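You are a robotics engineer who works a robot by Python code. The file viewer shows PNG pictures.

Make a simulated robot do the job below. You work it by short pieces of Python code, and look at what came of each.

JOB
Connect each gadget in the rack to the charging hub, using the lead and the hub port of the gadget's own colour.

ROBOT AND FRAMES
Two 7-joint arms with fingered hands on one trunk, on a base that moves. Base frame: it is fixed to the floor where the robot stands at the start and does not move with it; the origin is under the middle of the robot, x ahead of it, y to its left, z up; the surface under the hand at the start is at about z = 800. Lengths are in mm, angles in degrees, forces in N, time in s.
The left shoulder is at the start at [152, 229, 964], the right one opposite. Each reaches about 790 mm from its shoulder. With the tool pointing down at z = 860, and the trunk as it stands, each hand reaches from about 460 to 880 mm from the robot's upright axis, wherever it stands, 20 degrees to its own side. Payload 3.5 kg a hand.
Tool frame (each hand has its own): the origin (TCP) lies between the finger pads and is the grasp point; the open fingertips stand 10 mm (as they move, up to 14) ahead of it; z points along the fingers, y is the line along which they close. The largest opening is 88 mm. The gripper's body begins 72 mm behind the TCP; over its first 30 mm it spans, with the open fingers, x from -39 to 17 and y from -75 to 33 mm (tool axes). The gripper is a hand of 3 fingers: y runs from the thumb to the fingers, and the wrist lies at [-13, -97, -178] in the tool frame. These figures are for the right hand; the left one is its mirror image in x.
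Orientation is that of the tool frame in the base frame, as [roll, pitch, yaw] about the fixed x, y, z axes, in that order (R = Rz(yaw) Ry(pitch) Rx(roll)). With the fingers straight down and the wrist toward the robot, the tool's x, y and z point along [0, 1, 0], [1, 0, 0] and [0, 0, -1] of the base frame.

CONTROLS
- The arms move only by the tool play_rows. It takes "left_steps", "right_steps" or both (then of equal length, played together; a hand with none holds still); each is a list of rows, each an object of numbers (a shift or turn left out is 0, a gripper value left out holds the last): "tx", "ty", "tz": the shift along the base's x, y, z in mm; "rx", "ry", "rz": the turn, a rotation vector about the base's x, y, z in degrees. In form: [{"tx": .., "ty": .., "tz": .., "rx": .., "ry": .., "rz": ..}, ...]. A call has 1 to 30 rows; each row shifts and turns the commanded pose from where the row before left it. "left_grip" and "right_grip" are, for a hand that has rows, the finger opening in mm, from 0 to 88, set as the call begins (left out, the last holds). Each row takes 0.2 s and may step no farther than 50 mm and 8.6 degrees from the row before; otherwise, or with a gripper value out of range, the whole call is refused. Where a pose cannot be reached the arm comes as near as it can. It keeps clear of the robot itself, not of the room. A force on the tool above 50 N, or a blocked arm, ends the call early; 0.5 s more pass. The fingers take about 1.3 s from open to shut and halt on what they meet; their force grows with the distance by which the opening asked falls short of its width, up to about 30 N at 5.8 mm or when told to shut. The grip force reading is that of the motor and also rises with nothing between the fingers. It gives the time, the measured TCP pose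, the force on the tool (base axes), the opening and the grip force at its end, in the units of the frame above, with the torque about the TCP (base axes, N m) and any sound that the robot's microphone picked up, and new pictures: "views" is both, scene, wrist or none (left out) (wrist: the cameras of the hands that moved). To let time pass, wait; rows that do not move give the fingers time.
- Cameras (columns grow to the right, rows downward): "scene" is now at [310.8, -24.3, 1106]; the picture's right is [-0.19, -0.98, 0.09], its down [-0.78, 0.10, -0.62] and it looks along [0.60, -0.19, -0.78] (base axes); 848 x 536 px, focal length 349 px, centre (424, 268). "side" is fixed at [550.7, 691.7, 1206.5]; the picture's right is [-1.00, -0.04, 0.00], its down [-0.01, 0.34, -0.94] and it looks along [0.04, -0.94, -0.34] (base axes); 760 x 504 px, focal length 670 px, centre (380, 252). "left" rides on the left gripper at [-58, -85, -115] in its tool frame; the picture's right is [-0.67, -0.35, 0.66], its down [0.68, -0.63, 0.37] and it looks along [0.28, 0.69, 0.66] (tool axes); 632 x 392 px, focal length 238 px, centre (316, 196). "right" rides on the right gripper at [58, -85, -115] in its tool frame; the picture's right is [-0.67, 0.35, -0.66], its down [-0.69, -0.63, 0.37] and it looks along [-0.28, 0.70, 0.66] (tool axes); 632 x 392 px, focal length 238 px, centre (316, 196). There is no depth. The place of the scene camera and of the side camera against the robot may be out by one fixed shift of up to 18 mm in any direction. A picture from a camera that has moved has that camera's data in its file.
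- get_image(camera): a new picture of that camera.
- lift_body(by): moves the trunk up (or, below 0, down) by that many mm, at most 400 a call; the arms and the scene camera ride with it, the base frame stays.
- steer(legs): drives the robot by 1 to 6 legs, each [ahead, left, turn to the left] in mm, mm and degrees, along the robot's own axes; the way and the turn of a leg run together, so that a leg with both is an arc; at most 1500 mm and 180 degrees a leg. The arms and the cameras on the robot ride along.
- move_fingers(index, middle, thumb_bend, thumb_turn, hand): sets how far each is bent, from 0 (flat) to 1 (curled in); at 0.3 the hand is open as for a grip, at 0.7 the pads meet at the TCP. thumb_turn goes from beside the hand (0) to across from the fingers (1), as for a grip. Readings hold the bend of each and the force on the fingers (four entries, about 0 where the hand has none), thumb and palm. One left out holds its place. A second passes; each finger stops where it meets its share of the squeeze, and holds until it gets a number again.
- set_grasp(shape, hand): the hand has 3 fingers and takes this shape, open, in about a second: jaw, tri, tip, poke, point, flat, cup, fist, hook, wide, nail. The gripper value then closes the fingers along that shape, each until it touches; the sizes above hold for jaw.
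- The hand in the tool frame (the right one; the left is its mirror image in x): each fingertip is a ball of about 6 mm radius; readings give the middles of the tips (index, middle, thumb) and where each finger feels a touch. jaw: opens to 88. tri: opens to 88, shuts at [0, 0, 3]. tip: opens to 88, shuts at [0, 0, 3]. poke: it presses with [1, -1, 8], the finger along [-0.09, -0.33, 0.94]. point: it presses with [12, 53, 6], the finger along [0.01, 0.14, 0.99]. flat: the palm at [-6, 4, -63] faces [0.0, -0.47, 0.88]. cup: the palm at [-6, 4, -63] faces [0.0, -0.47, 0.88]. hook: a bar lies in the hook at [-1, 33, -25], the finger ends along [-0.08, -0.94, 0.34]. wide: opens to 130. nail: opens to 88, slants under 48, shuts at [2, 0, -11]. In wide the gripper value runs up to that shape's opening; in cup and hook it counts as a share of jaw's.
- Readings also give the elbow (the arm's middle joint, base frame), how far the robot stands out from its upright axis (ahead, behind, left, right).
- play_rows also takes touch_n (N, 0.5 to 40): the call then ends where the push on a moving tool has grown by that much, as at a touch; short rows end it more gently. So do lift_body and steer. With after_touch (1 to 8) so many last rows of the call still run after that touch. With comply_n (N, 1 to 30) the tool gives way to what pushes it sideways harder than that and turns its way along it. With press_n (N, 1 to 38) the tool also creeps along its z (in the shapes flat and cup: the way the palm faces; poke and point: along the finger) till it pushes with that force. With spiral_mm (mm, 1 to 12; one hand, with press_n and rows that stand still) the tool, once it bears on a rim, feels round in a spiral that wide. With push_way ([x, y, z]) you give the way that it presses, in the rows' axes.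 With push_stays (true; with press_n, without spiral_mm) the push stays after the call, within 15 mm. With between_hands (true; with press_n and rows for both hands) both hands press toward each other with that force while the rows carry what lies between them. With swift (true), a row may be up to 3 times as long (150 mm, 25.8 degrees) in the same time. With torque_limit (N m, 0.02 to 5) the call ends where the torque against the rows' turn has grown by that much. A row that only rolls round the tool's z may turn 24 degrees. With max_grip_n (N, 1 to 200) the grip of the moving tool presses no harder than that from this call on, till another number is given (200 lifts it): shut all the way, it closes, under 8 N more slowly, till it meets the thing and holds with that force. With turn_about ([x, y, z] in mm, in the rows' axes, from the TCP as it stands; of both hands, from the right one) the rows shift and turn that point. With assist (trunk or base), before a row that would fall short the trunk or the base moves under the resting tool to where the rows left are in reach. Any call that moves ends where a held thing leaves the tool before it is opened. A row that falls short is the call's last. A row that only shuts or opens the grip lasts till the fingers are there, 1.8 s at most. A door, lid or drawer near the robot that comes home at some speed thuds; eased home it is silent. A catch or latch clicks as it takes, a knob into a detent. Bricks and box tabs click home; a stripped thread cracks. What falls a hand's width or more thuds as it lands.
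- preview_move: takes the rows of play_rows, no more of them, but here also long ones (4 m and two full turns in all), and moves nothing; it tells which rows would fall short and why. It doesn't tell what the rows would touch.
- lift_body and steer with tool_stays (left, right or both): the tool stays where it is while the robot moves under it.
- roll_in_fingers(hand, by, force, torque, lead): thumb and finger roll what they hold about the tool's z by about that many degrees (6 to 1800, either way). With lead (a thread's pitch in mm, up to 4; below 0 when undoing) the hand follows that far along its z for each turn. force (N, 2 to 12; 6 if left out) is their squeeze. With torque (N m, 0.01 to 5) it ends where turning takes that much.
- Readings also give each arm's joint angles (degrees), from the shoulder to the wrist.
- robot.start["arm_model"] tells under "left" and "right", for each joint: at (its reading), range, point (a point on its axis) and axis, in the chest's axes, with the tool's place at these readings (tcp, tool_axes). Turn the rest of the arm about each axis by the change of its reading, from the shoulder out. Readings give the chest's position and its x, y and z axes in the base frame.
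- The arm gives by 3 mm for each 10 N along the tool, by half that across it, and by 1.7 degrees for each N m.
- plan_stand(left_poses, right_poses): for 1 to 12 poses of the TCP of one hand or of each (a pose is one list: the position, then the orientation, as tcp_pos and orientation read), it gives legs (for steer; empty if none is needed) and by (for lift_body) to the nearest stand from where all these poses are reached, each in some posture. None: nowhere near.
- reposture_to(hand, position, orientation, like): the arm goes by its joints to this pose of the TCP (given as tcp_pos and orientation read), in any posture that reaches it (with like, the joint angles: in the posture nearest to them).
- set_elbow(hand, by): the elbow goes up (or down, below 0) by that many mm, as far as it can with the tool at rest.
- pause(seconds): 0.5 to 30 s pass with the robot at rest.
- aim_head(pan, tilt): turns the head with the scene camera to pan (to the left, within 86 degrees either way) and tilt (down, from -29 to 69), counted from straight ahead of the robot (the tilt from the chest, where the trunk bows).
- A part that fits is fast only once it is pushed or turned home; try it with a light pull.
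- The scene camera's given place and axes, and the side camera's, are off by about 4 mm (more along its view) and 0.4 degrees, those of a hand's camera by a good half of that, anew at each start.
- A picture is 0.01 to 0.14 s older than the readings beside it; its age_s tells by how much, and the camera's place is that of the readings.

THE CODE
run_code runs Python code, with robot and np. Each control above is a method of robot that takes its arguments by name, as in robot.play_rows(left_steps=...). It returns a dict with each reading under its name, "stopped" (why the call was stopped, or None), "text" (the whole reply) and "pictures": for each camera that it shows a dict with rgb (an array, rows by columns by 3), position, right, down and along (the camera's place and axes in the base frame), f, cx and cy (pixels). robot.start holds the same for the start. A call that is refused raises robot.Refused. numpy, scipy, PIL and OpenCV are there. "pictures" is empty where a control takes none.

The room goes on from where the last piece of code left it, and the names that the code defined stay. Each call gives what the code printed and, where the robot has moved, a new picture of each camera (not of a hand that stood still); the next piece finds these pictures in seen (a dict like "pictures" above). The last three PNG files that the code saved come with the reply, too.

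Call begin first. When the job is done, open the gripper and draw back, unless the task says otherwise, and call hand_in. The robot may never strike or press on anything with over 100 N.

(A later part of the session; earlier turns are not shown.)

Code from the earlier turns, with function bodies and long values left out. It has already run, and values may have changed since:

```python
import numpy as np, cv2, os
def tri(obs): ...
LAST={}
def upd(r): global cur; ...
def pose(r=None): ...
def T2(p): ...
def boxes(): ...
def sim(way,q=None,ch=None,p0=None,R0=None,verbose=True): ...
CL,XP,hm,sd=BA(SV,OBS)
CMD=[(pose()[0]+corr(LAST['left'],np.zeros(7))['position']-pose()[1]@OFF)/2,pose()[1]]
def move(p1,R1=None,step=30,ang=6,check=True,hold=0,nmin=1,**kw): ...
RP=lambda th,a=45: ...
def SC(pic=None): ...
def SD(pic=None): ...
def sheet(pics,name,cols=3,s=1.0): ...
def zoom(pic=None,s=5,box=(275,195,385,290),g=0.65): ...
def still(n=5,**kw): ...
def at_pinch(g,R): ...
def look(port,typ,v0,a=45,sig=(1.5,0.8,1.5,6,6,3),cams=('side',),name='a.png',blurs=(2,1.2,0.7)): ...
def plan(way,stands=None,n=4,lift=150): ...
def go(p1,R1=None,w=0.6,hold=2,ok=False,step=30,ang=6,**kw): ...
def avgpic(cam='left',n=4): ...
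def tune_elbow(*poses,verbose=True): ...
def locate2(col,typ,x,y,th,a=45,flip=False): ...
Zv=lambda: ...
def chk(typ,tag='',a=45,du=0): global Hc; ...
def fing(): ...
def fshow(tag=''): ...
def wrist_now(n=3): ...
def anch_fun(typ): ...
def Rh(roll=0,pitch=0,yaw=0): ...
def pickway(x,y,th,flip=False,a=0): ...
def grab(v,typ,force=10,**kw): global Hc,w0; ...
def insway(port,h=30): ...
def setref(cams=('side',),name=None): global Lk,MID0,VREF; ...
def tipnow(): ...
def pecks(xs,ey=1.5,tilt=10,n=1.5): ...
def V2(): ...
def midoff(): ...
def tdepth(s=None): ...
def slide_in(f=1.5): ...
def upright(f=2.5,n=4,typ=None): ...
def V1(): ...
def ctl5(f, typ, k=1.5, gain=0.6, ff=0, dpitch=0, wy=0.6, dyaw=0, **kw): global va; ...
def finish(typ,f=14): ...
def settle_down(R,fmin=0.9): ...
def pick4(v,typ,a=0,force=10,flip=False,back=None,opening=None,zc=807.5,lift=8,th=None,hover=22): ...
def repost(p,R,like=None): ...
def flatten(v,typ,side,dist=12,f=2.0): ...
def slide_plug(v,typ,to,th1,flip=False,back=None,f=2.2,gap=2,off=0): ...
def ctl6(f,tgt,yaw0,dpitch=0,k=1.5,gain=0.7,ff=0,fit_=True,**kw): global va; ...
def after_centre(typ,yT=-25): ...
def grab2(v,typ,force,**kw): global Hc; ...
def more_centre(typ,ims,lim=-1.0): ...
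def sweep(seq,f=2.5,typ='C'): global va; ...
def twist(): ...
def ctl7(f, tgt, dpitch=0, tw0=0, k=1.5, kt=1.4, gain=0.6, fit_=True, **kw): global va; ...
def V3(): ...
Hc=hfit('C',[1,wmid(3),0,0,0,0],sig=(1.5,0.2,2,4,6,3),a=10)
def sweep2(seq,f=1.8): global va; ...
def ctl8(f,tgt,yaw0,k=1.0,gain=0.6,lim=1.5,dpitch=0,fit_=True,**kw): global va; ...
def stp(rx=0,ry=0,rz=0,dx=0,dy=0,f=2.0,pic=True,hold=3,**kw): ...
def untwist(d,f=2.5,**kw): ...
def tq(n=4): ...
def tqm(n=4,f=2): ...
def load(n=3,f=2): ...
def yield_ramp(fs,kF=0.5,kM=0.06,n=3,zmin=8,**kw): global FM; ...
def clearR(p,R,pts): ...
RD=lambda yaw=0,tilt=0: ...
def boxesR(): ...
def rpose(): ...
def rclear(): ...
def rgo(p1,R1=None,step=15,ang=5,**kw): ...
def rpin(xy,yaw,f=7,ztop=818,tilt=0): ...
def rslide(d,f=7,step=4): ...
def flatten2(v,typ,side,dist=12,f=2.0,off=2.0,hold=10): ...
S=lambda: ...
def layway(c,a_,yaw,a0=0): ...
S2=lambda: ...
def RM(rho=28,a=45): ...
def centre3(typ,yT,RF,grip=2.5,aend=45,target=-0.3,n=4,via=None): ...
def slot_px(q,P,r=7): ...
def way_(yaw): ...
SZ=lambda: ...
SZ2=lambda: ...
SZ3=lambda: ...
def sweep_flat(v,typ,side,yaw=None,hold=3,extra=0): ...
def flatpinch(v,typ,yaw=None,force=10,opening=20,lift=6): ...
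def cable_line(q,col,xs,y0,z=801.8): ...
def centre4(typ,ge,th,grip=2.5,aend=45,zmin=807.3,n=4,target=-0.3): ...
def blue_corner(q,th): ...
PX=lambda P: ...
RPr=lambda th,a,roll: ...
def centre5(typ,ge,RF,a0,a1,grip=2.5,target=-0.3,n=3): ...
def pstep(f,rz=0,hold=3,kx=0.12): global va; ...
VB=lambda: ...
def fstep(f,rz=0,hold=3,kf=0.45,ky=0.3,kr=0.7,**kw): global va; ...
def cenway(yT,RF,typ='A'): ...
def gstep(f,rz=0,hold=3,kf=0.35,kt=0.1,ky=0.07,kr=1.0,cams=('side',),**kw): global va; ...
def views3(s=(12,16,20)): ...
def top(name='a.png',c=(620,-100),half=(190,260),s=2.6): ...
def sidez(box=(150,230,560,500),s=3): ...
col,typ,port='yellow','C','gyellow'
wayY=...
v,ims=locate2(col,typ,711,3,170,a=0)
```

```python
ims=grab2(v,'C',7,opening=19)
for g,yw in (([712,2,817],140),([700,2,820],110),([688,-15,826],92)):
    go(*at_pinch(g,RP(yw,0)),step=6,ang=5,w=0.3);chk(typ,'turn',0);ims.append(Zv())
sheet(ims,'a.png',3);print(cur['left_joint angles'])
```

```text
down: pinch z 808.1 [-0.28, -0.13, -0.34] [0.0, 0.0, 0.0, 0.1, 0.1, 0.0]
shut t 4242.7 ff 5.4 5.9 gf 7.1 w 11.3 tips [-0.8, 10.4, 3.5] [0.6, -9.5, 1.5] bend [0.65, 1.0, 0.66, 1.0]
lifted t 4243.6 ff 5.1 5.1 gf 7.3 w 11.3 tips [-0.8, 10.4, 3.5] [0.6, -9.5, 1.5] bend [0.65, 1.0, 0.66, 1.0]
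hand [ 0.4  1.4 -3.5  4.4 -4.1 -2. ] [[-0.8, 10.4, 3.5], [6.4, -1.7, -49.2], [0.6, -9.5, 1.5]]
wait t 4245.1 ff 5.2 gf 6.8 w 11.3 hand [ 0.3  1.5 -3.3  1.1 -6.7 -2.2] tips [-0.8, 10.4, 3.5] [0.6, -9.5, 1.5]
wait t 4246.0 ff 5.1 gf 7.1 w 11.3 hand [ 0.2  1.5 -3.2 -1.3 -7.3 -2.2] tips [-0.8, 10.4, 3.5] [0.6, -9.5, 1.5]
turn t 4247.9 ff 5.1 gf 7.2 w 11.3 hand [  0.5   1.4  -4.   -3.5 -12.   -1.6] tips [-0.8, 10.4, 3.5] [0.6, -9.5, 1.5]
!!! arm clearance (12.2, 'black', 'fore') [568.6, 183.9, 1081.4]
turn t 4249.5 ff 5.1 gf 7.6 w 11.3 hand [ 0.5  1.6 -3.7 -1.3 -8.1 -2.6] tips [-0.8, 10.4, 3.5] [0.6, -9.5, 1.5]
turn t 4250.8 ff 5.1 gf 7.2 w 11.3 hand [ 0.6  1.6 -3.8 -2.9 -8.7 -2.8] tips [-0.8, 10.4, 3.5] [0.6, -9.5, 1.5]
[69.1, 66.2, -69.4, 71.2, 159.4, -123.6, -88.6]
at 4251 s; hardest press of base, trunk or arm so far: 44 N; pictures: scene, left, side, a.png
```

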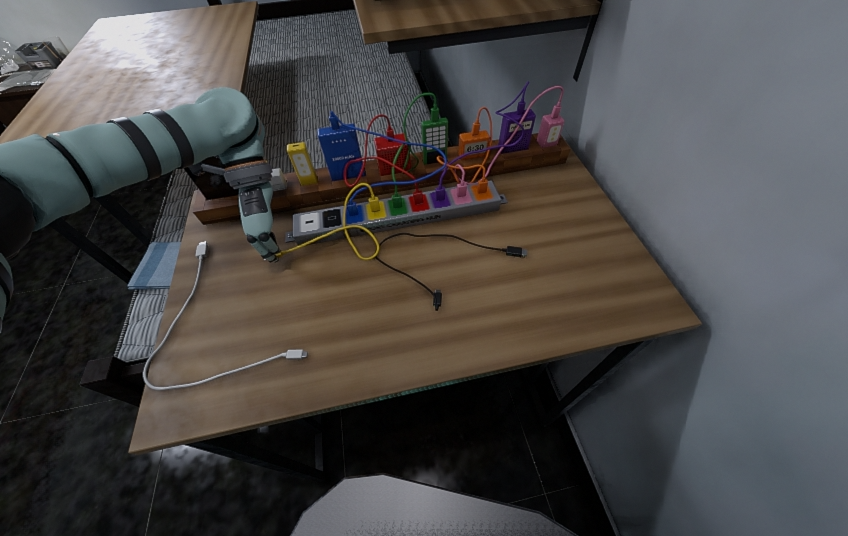

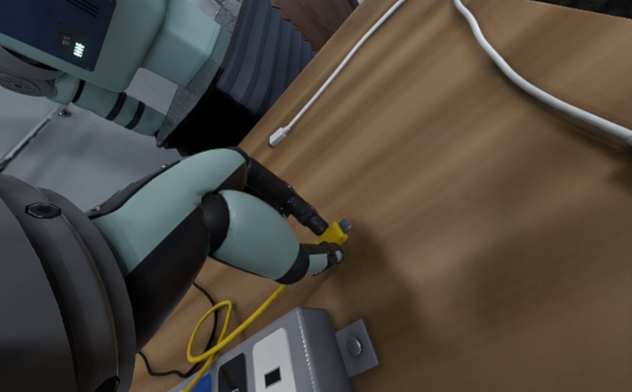

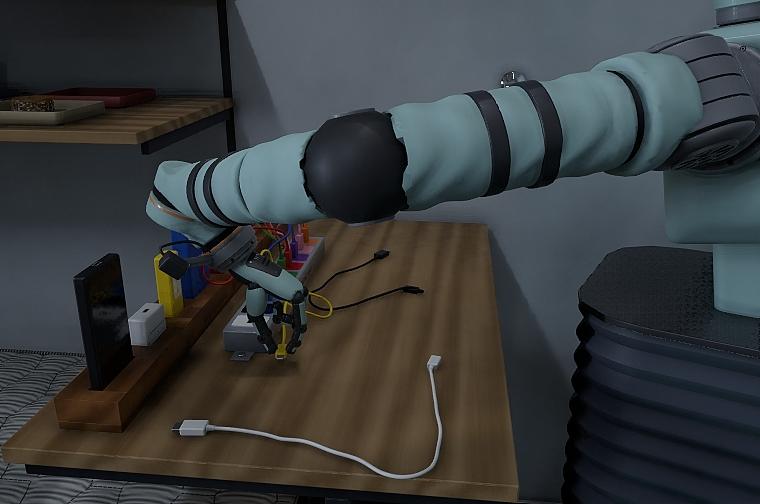

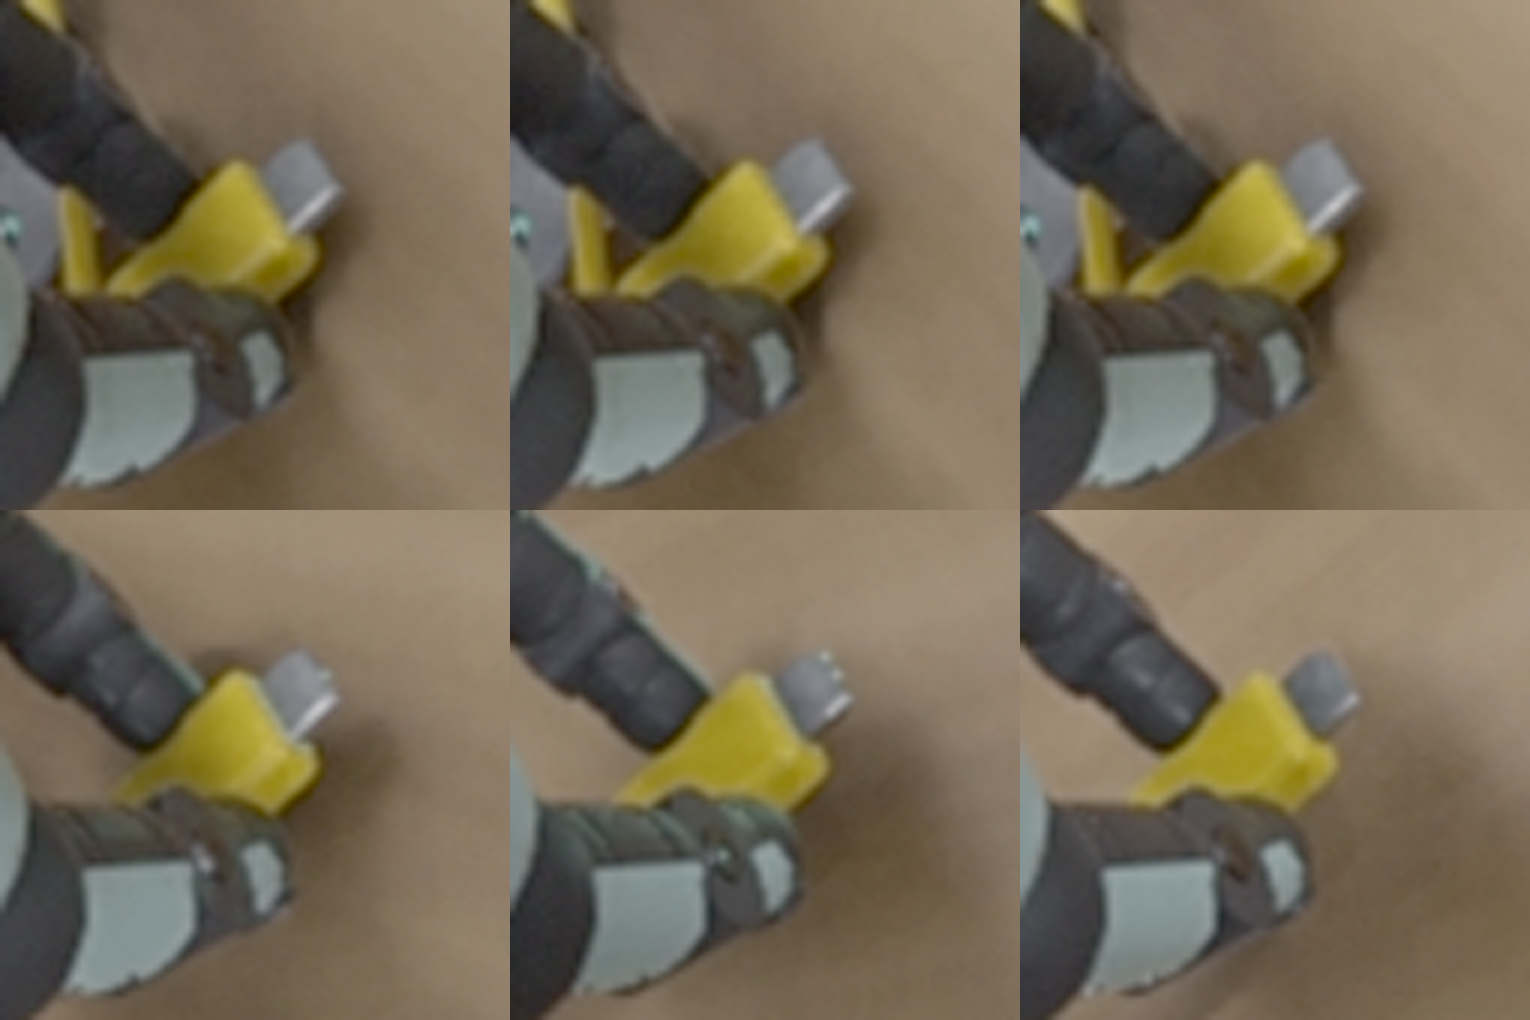

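```python
for w_ in [at_pinch([680,-50,848],RP(90,0))]+cenway(-22,RM):
    pass
q=None;p0,R0=pose()
for w_ in [at_pinch([680,-50,848],RP(90,0))]+cenway(-22,RM)+[at_pinch([690,-75,875],RM(16,15)[0]),at_pinch([720,-75,930],RP(130,-12)),at_pinch([770,-85,965],RP(160,-33))]+insway(port,45):
    q,e,c=sim([w_],q=q,p0=p0,R0=R0);p0,R0=w_
```

```text
[680. -50. 851.] q [  69.   62.  -62.   72.  161. -131.  -78.] err 0.3 elb [ 581.  143. 1074.] (17.6, 'hub', 'h11')
   [701.87 -73.6  847.08] q [  62.   64.  -52.   93.  124. -113.  -79.] err 0.0 elb [ 571.  168. 1062.] (27.0, 'hub', 'h11')
   [706.56 -73.95 838.25] q [  62.   63.  -52.   92.  123. -113.  -80.] err 0.3 elb [ 571.  165. 1056.] (21.9, 'hub', 'h11')
   [707.75 -76.16 835.7 ] q [  84.   42.  -87.   61.  144. -140.  -40.] err 0.0 elb [ 589.   20. 1080.] (7.4, 'hub', 'h10')
   [689.15 -75.72 877.79] q [  78.   58.  -68.   80.  149. -133.  -61.] err 0.0 elb [ 591.  111. 1097.] (19.4, 'hub', 'h10')
   [719.6  -74.52 932.93] q [  64.   72.  -46.   79.  154. -102.  -66.] err 0.0 elb [ 564.  197. 1096.] (61.6, 'hub', 'h12')
   [768.46 -84.44 967.52] q [ 52.  83. -36.  97. 123. -57. -59.] err 0.0 elb [ 531.  252. 1109.] (80.8, 'blue', 'h12')
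   [840.9  -93.21 962.82] q [ 55.  77. -42.  93.  90. -42. -41.] err 0.1 elb [ 545.  230. 1094.] (29.1, 'blue', 'h12')
   [840.88 -93.54 935.79] q [ 58.  75. -46.  93.  84. -49. -37.] err 0.0 elb [ 553.  216. 1088.] (4.1, 'blue', 'h12')
   [841.65 -93.35 936.37] q [ 63.  71. -46.  78. 113. -61. -45.] err 0.0 elb [ 565.  194. 1092.] (5.1, 'blue', 'h12')
   [841.66 -93.11 930.36] q [ 58.  73. -44.  82. 109. -48. -40.] err 0.0 elb [ 555.  212. 1083.] (7.9, 'blue', 'h12')
at 4251 s; hardest press of base, trunk or arm so far: 44 N; pictures: none, as the robot has not moved
```

```python
ims=centre3('C',-22,RM,aend=45,target=-0.6,via=at_pinch([682,-50,848],RP(90,0)))
sheet(ims,'a.png',3);print(cur['left_joint angles'])
```

```text
over t 4253.7 ff 5.2 gf 7.2 w 11.2 hand [ 1.   1.6 -3.8 -1.3 -7.9 -0.6] tips [-0.8, 10.4, 3.5] [0.6, -9.5, 1.5]
contact at -1.7 True
loose t 4257.8 ff 1.5 gf 2.9 w 12.1 hand [ 0.7  1.6 -3.5 -6.  -4.9  1.8] tips [0.7, 11.7, 2.7] [-0.8, -10.7, 1.9]
a 11 F 2.5 t 4259.1 ff 2.0 gf 2.6 w 11.8 hand [ 0.9  1.6 -2.7 -7.6 -4.   1.5] tips [-0.8, 10.7, 3.1] [-0.8, -10.7, 1.9]
a 22 F 0.7 t 4261.3 ff 2.1 gf 2.6 w 11.9 hand [ 1.   1.5 -1.6 -9.7 -7.5 -2. ] tips [-0.1, 11.9, 3.0] [-0.8, -10.7, 1.9]
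a 33 F 2.0 t 4262.5 ff 2.7 gf 2.2 w 11.9 hand [ 1.   1.5 -0.2 -8.2 -6.8 -1.4] tips [-0.1, 11.9, 3.0] [-0.8, -10.7, 1.9]
a 45 F 1.0 t 4263.8 ff 2.1 gf 2.4 w 11.9 hand [ 0.9  1.6  0.1 -6.6 -5.5 -2. ] tips [-0.1, 11.9, 3.0] [-0.8, -10.7, 1.9]
[87.1, 42.9, -92.8, 63.1, 144.4, -133.5, -44.0]
at 4264 s; hardest press of base, trunk or arm so far: 44 N; pictures: scene, left, side, a.png
```

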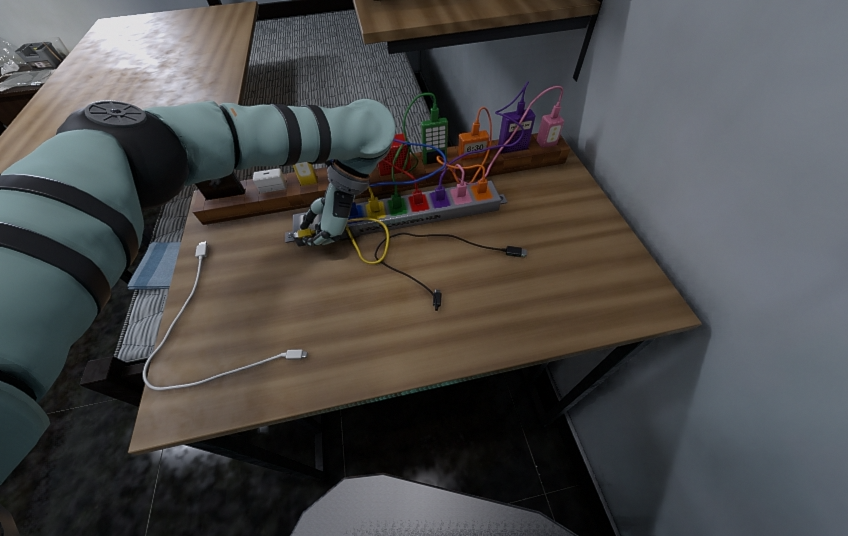

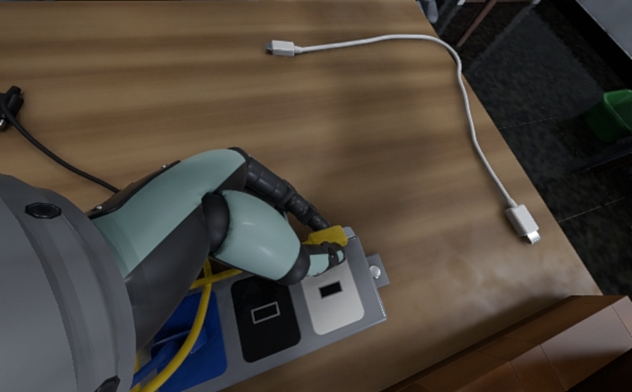

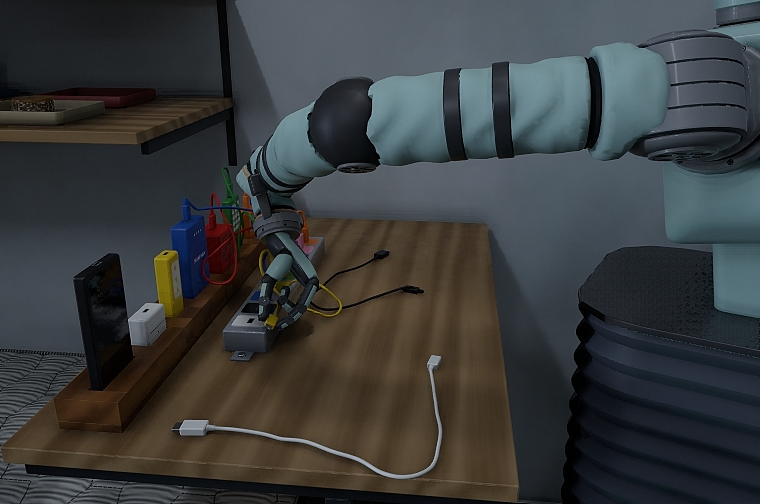

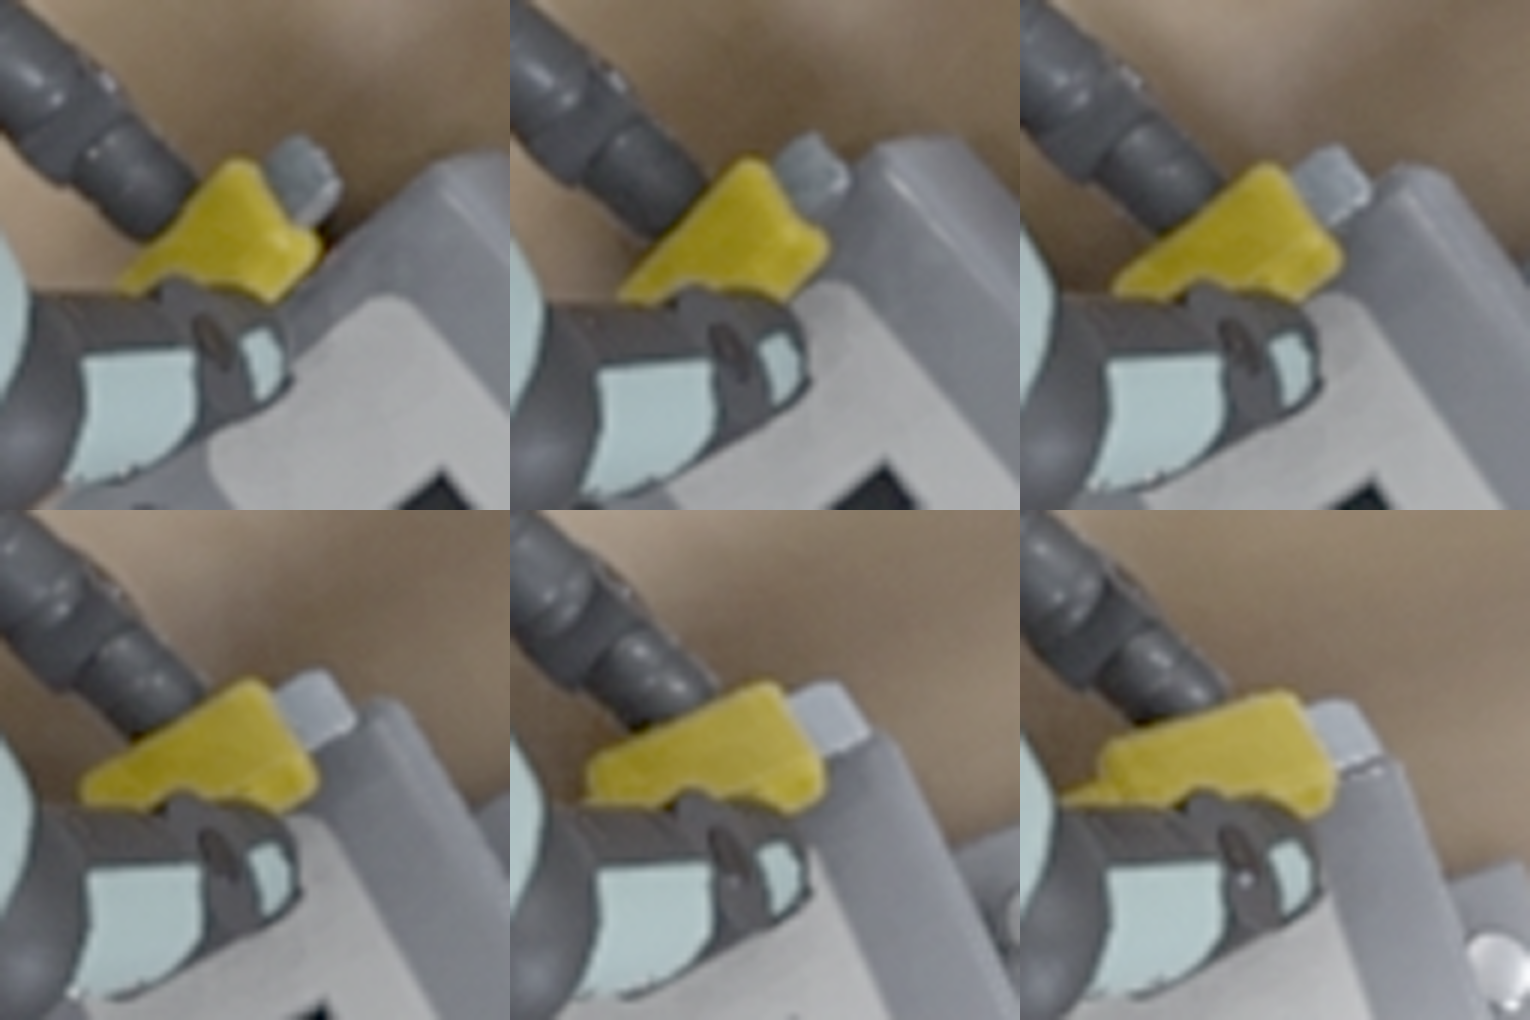

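```python
uc=RM()[1]
still(6,left_grip=0,max_grip_n=9.5);ims=[Zv()];chk(typ,'firm')
move(CMD[0]+uc*14,step=3,hold=2,views='wrist');chk(typ,'lift');ims.append(Zv())
for g,R in (([690,-70,878],RM(16,15)[0]),([715,-70,930],RP(130,-12)),([760,-80,965],RP(160,-33))):
    go(*at_pinch(g,R),step=10,ang=6,w=0.3);chk(typ,'w');ims.append(Zv())
sheet(ims+[sidez((150,190,400,400),2.4)],'a.png',3);print(cur['left_joint angles'])
```

```text
firm t 4265.1 ff 8.4 gf 9.1 w 9.3 hand [ 1.2  1.6 -0.7 -6.2 -5.9 -2.7] tips [-0.6, 9.8, 3.7] [0.2, -9.3, 2.2]
lift t 4266.6 ff 8.1 gf 9.8 w 9.2 hand [ 1.5  1.7 -1.3 -5.4 -7.4 -2.7] tips [-0.6, 9.8, 3.7] [0.2, -9.3, 2.2]
w t 4268.3 ff 8.1 gf 9.8 w 9.2 hand [ 1.7  1.8 -1.4 -5.6 -4.   0.4] tips [-0.6, 9.8, 3.7] [-1.2, -10.9, 2.0]
w t 4272.1 ff 8.1 gf 9.4 w 9.2 hand [  2.1   1.9  -1.4  -6.1 -10.1   1.7] tips [-0.6, 9.8, 3.7] [-1.2, -10.9, 2.0]
w t 4273.9 ff 8.0 gf 9.9 w 9.2 hand [ 2.3  1.8 -1.6  4.8 -9.3  3.1] tips [-0.6, 9.8, 3.7] [-1.2, -10.9, 2.0]
[58.3, 90.1, -49.0, 101.0, 129.2, -48.1, -64.6]
at 4274 s; hardest press of base, trunk or arm so far: 44 N; pictures: scene, left, side, a.png
```

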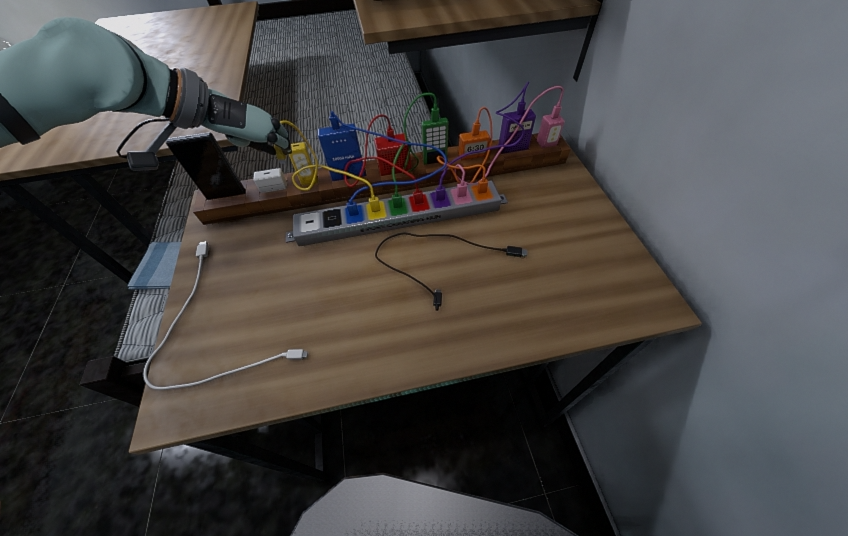

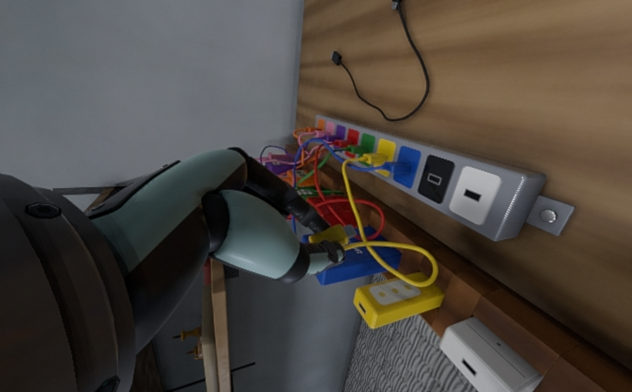

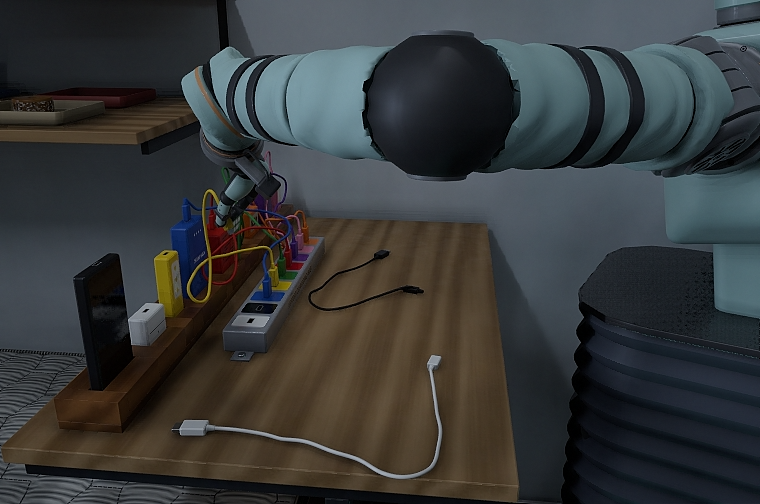

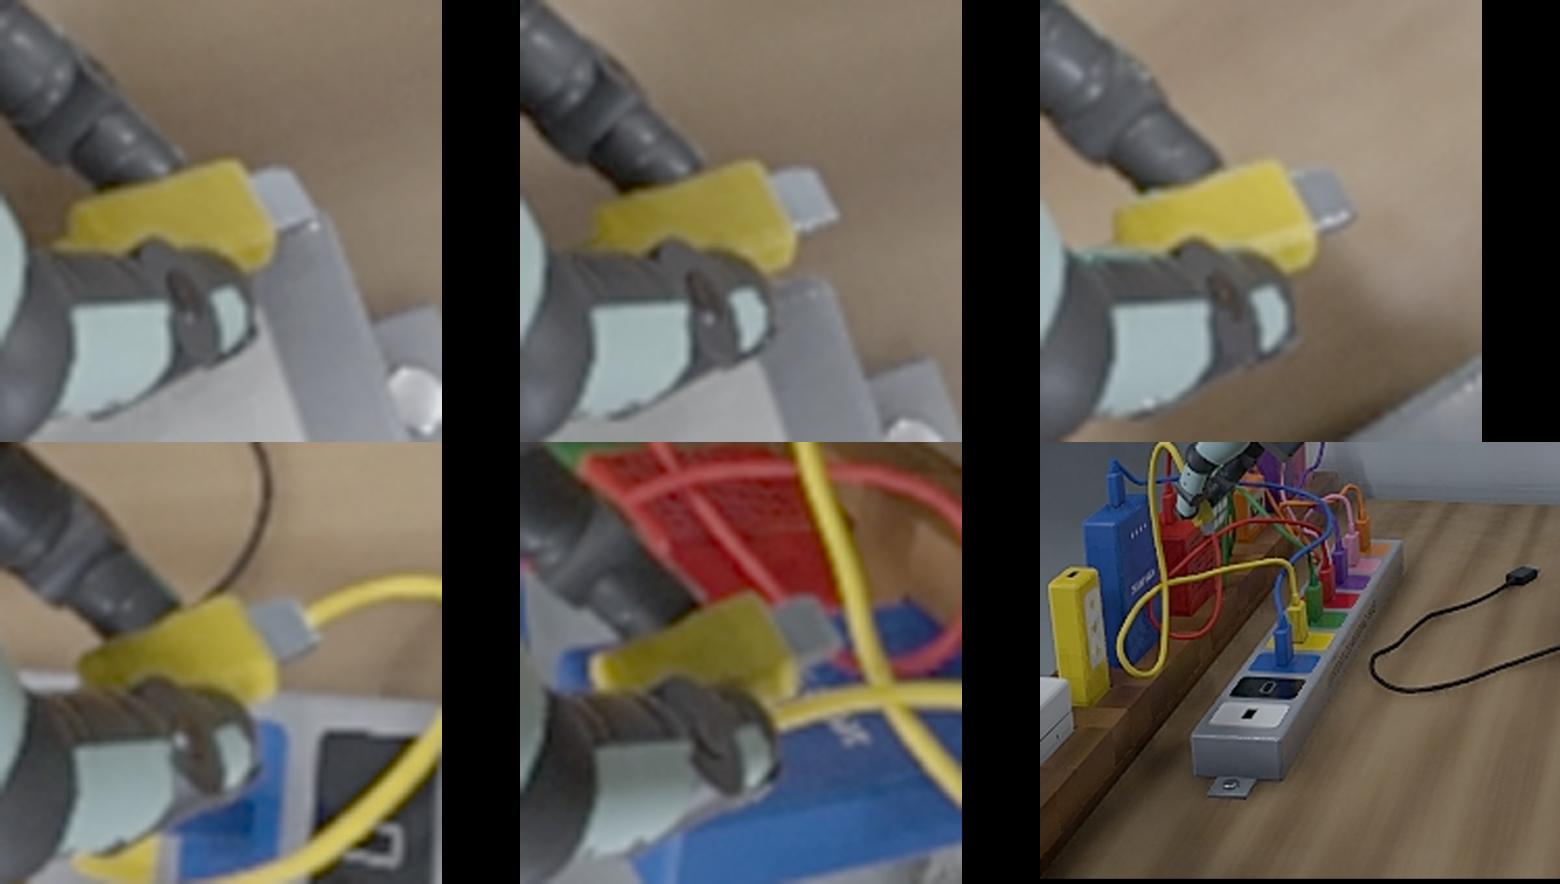

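```python
sheet([zoom(SC(avgpic('scene',3)),6,(240,100,390,220),0.7),zoom(SD(avgpic('side',3)),5,(140,180,300,330),0.7)],'a.png',2)
print(XP['gyellow'],T2(XP['gyellow']),[b for b in boxes() if b[0] in('blue','yellow','white','black')])
```

```text
[843.02 -93.36 915.7 ] [847.59 -31.37 915.7 ] [('black', [np.float64(841.5327745862695), np.float64(89.49430453764731), 800], [np.float64(853.5327745862695), np.float64(163.4943045376473), np.float64(960.8748083235971)]), ('white', [np.float64(835.4491737098763), np.float64(10.573563694642253), 800], [np.float64(859.4491737098763), np.float64(64.57356369464225), np.float64(868.6059008892963)]), ('yellow', [np.float64(835.5929528400424), np.float64(-47.370888252564185), 800], [np.float64(859.5929528400424), np.float64(-15.370888252564189), np.float64(915.696923767291)]), ('blue', [np.float64(835.5725638469769), np.float64(-143.1507765283573), 800], [np.float64(859.5725638469769), np.float64(-73.15077652835731), np.float64(935.8293738792619)])]
at 4274 s; hardest press of base, trunk or arm so far: 44 N; pictures: a.png
```

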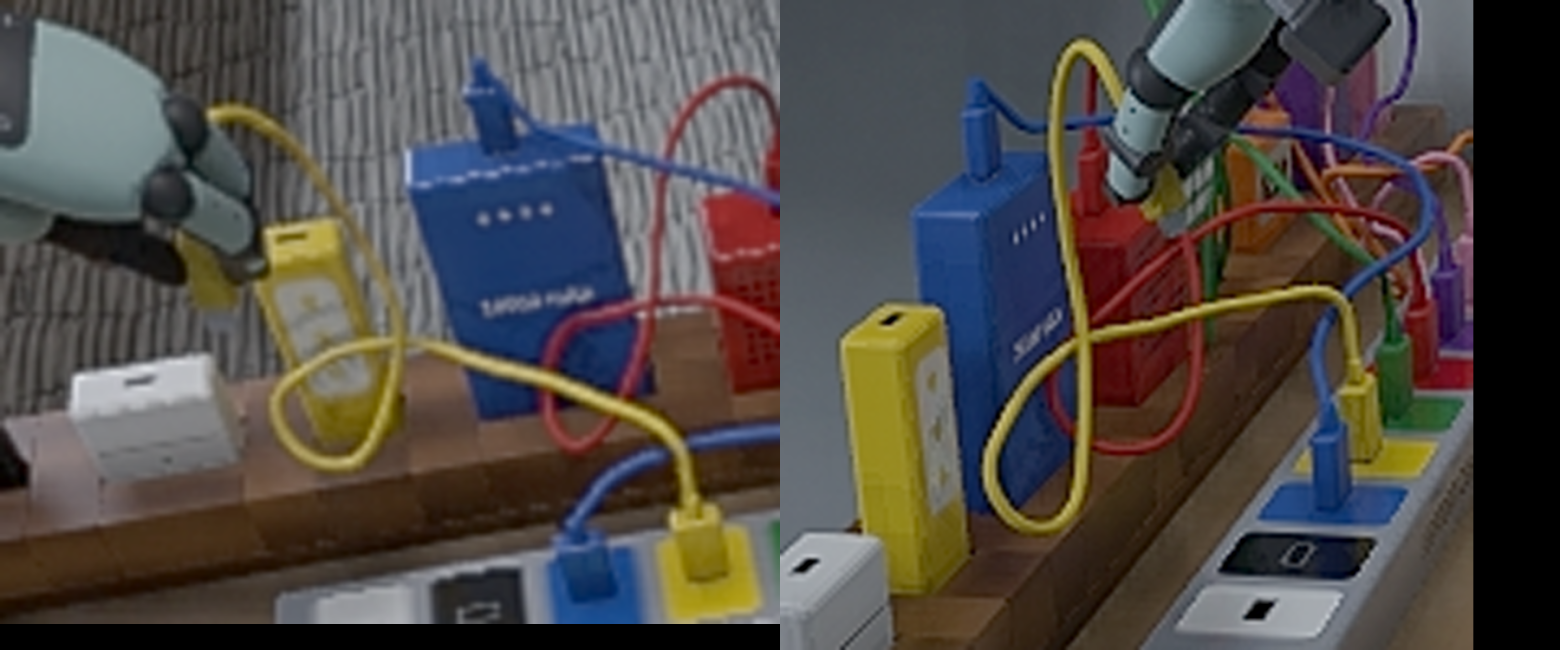

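```python
def port_tri(r=(6,5,4)):
    w,n=wrist_now();obs=[]
    for q,rr in ((w,r[0]),(SD(avgpic('side',3)),r[1]),(SC(avgpic('scene',3)),r[2])):
        obs.append((q,*slot_px(q,XP[port],rr)))
    p,res=tri(obs);print('tri',T2(p-XP[port]).round(1),res);return p,obs
p,obs=port_tri()
ims=[]
for q,u,v_ in obs:
    im=zoom(q,14,(int(u)-18,int(v_)-15,int(u)+18,int(v_)+15),0.7).copy();cv2.drawMarker(im,(int((u-int(u)+18+0.5)*14),int((v_-int(v_)+15+0.5)*14)),(255,0,0),cv2.MARKER_CROSS,12,1);ims.append(im)
go(*at_pinch([800,-88,968],Rh(0,0,0)),step=8,ang=5,w=0.3);chk(typ,'w')
ims+=[zoom(SC(avgpic('scene',3)),4,(240,100,366,205),0.7),zoom(SD(avgpic('side',3)),3,(130,170,298,310),0.7),Zv()]
sheet(ims,'a.png',3)
```

```text
tri [-0.1  1.5  3.8] [array([-1.1,  1.7]), array([ 0.3, -0.1]), array([0.4, 0.9])]
w t 4276.3 ff 8.4 gf 9.4 w 9.9 hand [ 1.7  1.8 -2.6  5.4 -3.9  0.5] tips [-0.6, 9.8, 3.7] [0.9, -10.0, 1.9]
at 4277 s; hardest press of base, trunk or arm so far: 44 N; pictures: scene, left, side, a.png
```

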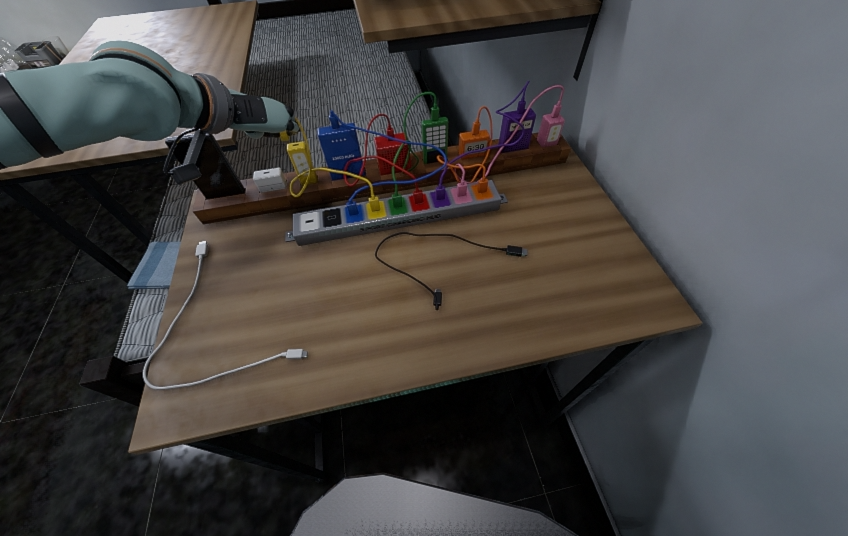

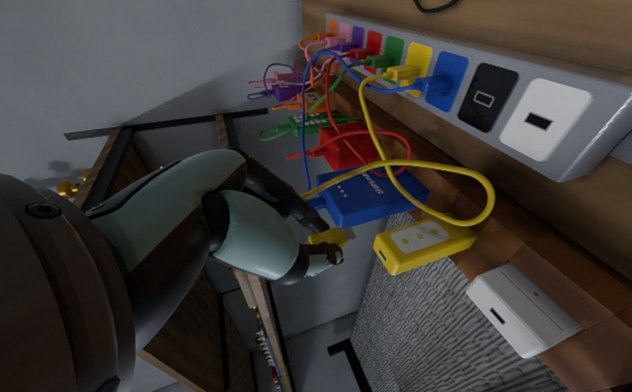

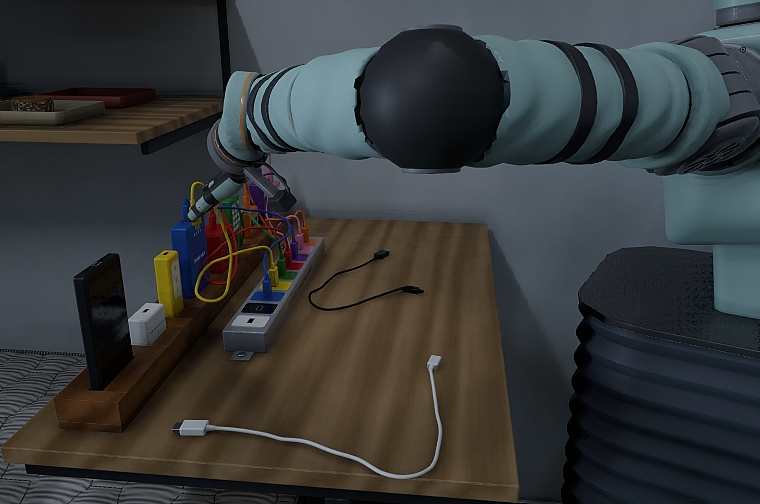

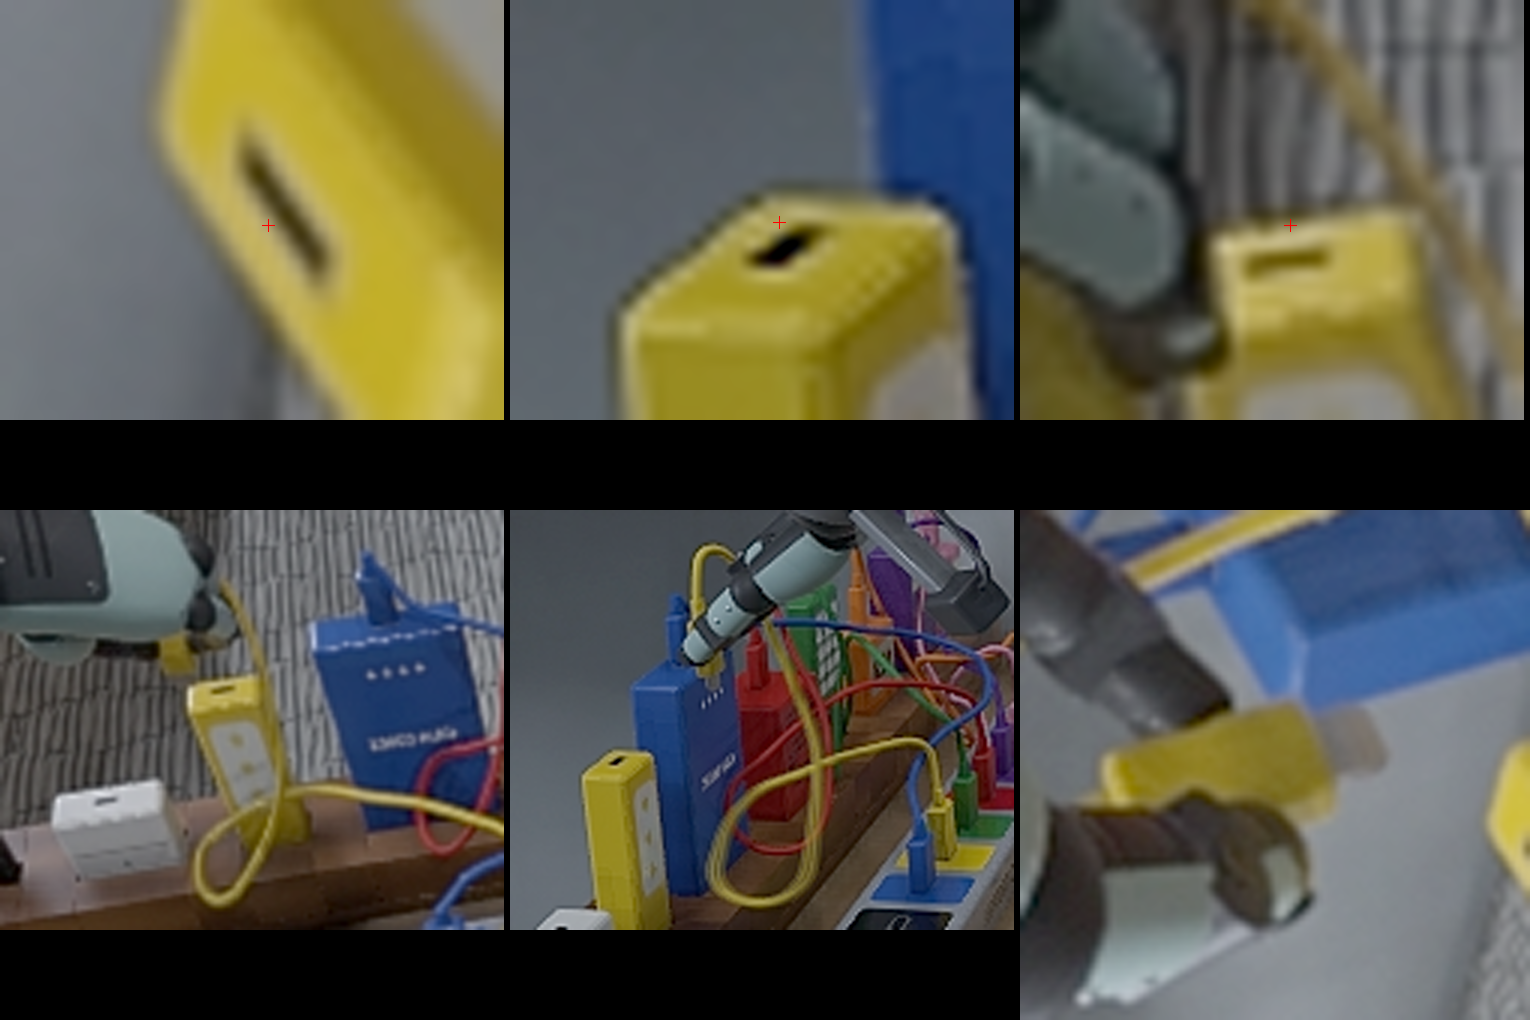

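```python
ob2=[(q,u+du,v_+dv) for (q,u,v_),(du,dv) in zip(obs,((1.07,-1.2),(0.4,1.6),(-0.1,2.7)))]
p,res=tri([(q,u+0.5,v_+0.5) for q,u,v_ in ob2]);print(T2(p-XP[port]).round(1),res)
p,res=tri(ob2);print(T2(p-XP[port]).round(1),res)
go(*at_pinch(XP[port]+[-2,0,44],Rh(0,0,0)),step=6,ang=5,w=0.3);tune_elbow(*insway(port,40));chk(typ,'hover')
Lk=look(port,typ,Hc['v'],sig=(1.5,0.4,1.5,4,8,4),cams=('side',));fshow();print(cur['left_joint angles'])
```

```text
[-1.7  2.   1. ] [array([0.7, 0.8]), array([0.6, 0. ]), array([ 0.2, -0.4])]
[-1.7  2.3  1.8] [array([0.6, 1.8]), array([1., 0.]), array([ 0.4, -0.2])]
elbow: q3 -40 score 54 dz -38 [ 54  78 -40  95  90 -42 -41] 1097
hover t 4280.5 ff 8.8 gf 9.7 w 8.8 hand [ 1.4  1.8 -2.9  4.6 -4.2 -0.6] tips [0.1, 10.1, 3.9] [0.9, -10.0, 1.9]
cam fix [ 0.52 -0.16  1.03] 3 rms 0.02
hand [ 1.19  1.36 -2.3   4.66 -4.   -0.7 ] shift [-0.68 -0.22 -0.1 ] | tip-port (x,y,z) [-1.35, -1.46, 26.25] tilt [ 1.16  4.21 -4.93] tool-cmd [-0.09 -0.26  0.56]
 mid [-2.2 -0.3 45. ] line y2 r6 gz 44.6 F [ 0.6  0.3 -0.8] hand [ 0.  0. -0.] ff 8.8  
[53.8, 78.5, -40.2, 94.9, 90.5, -42.1, -40.7]
at 4280 s; hardest press of base, trunk or arm so far: 44 N; pictures: scene, left, side, a.png
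```

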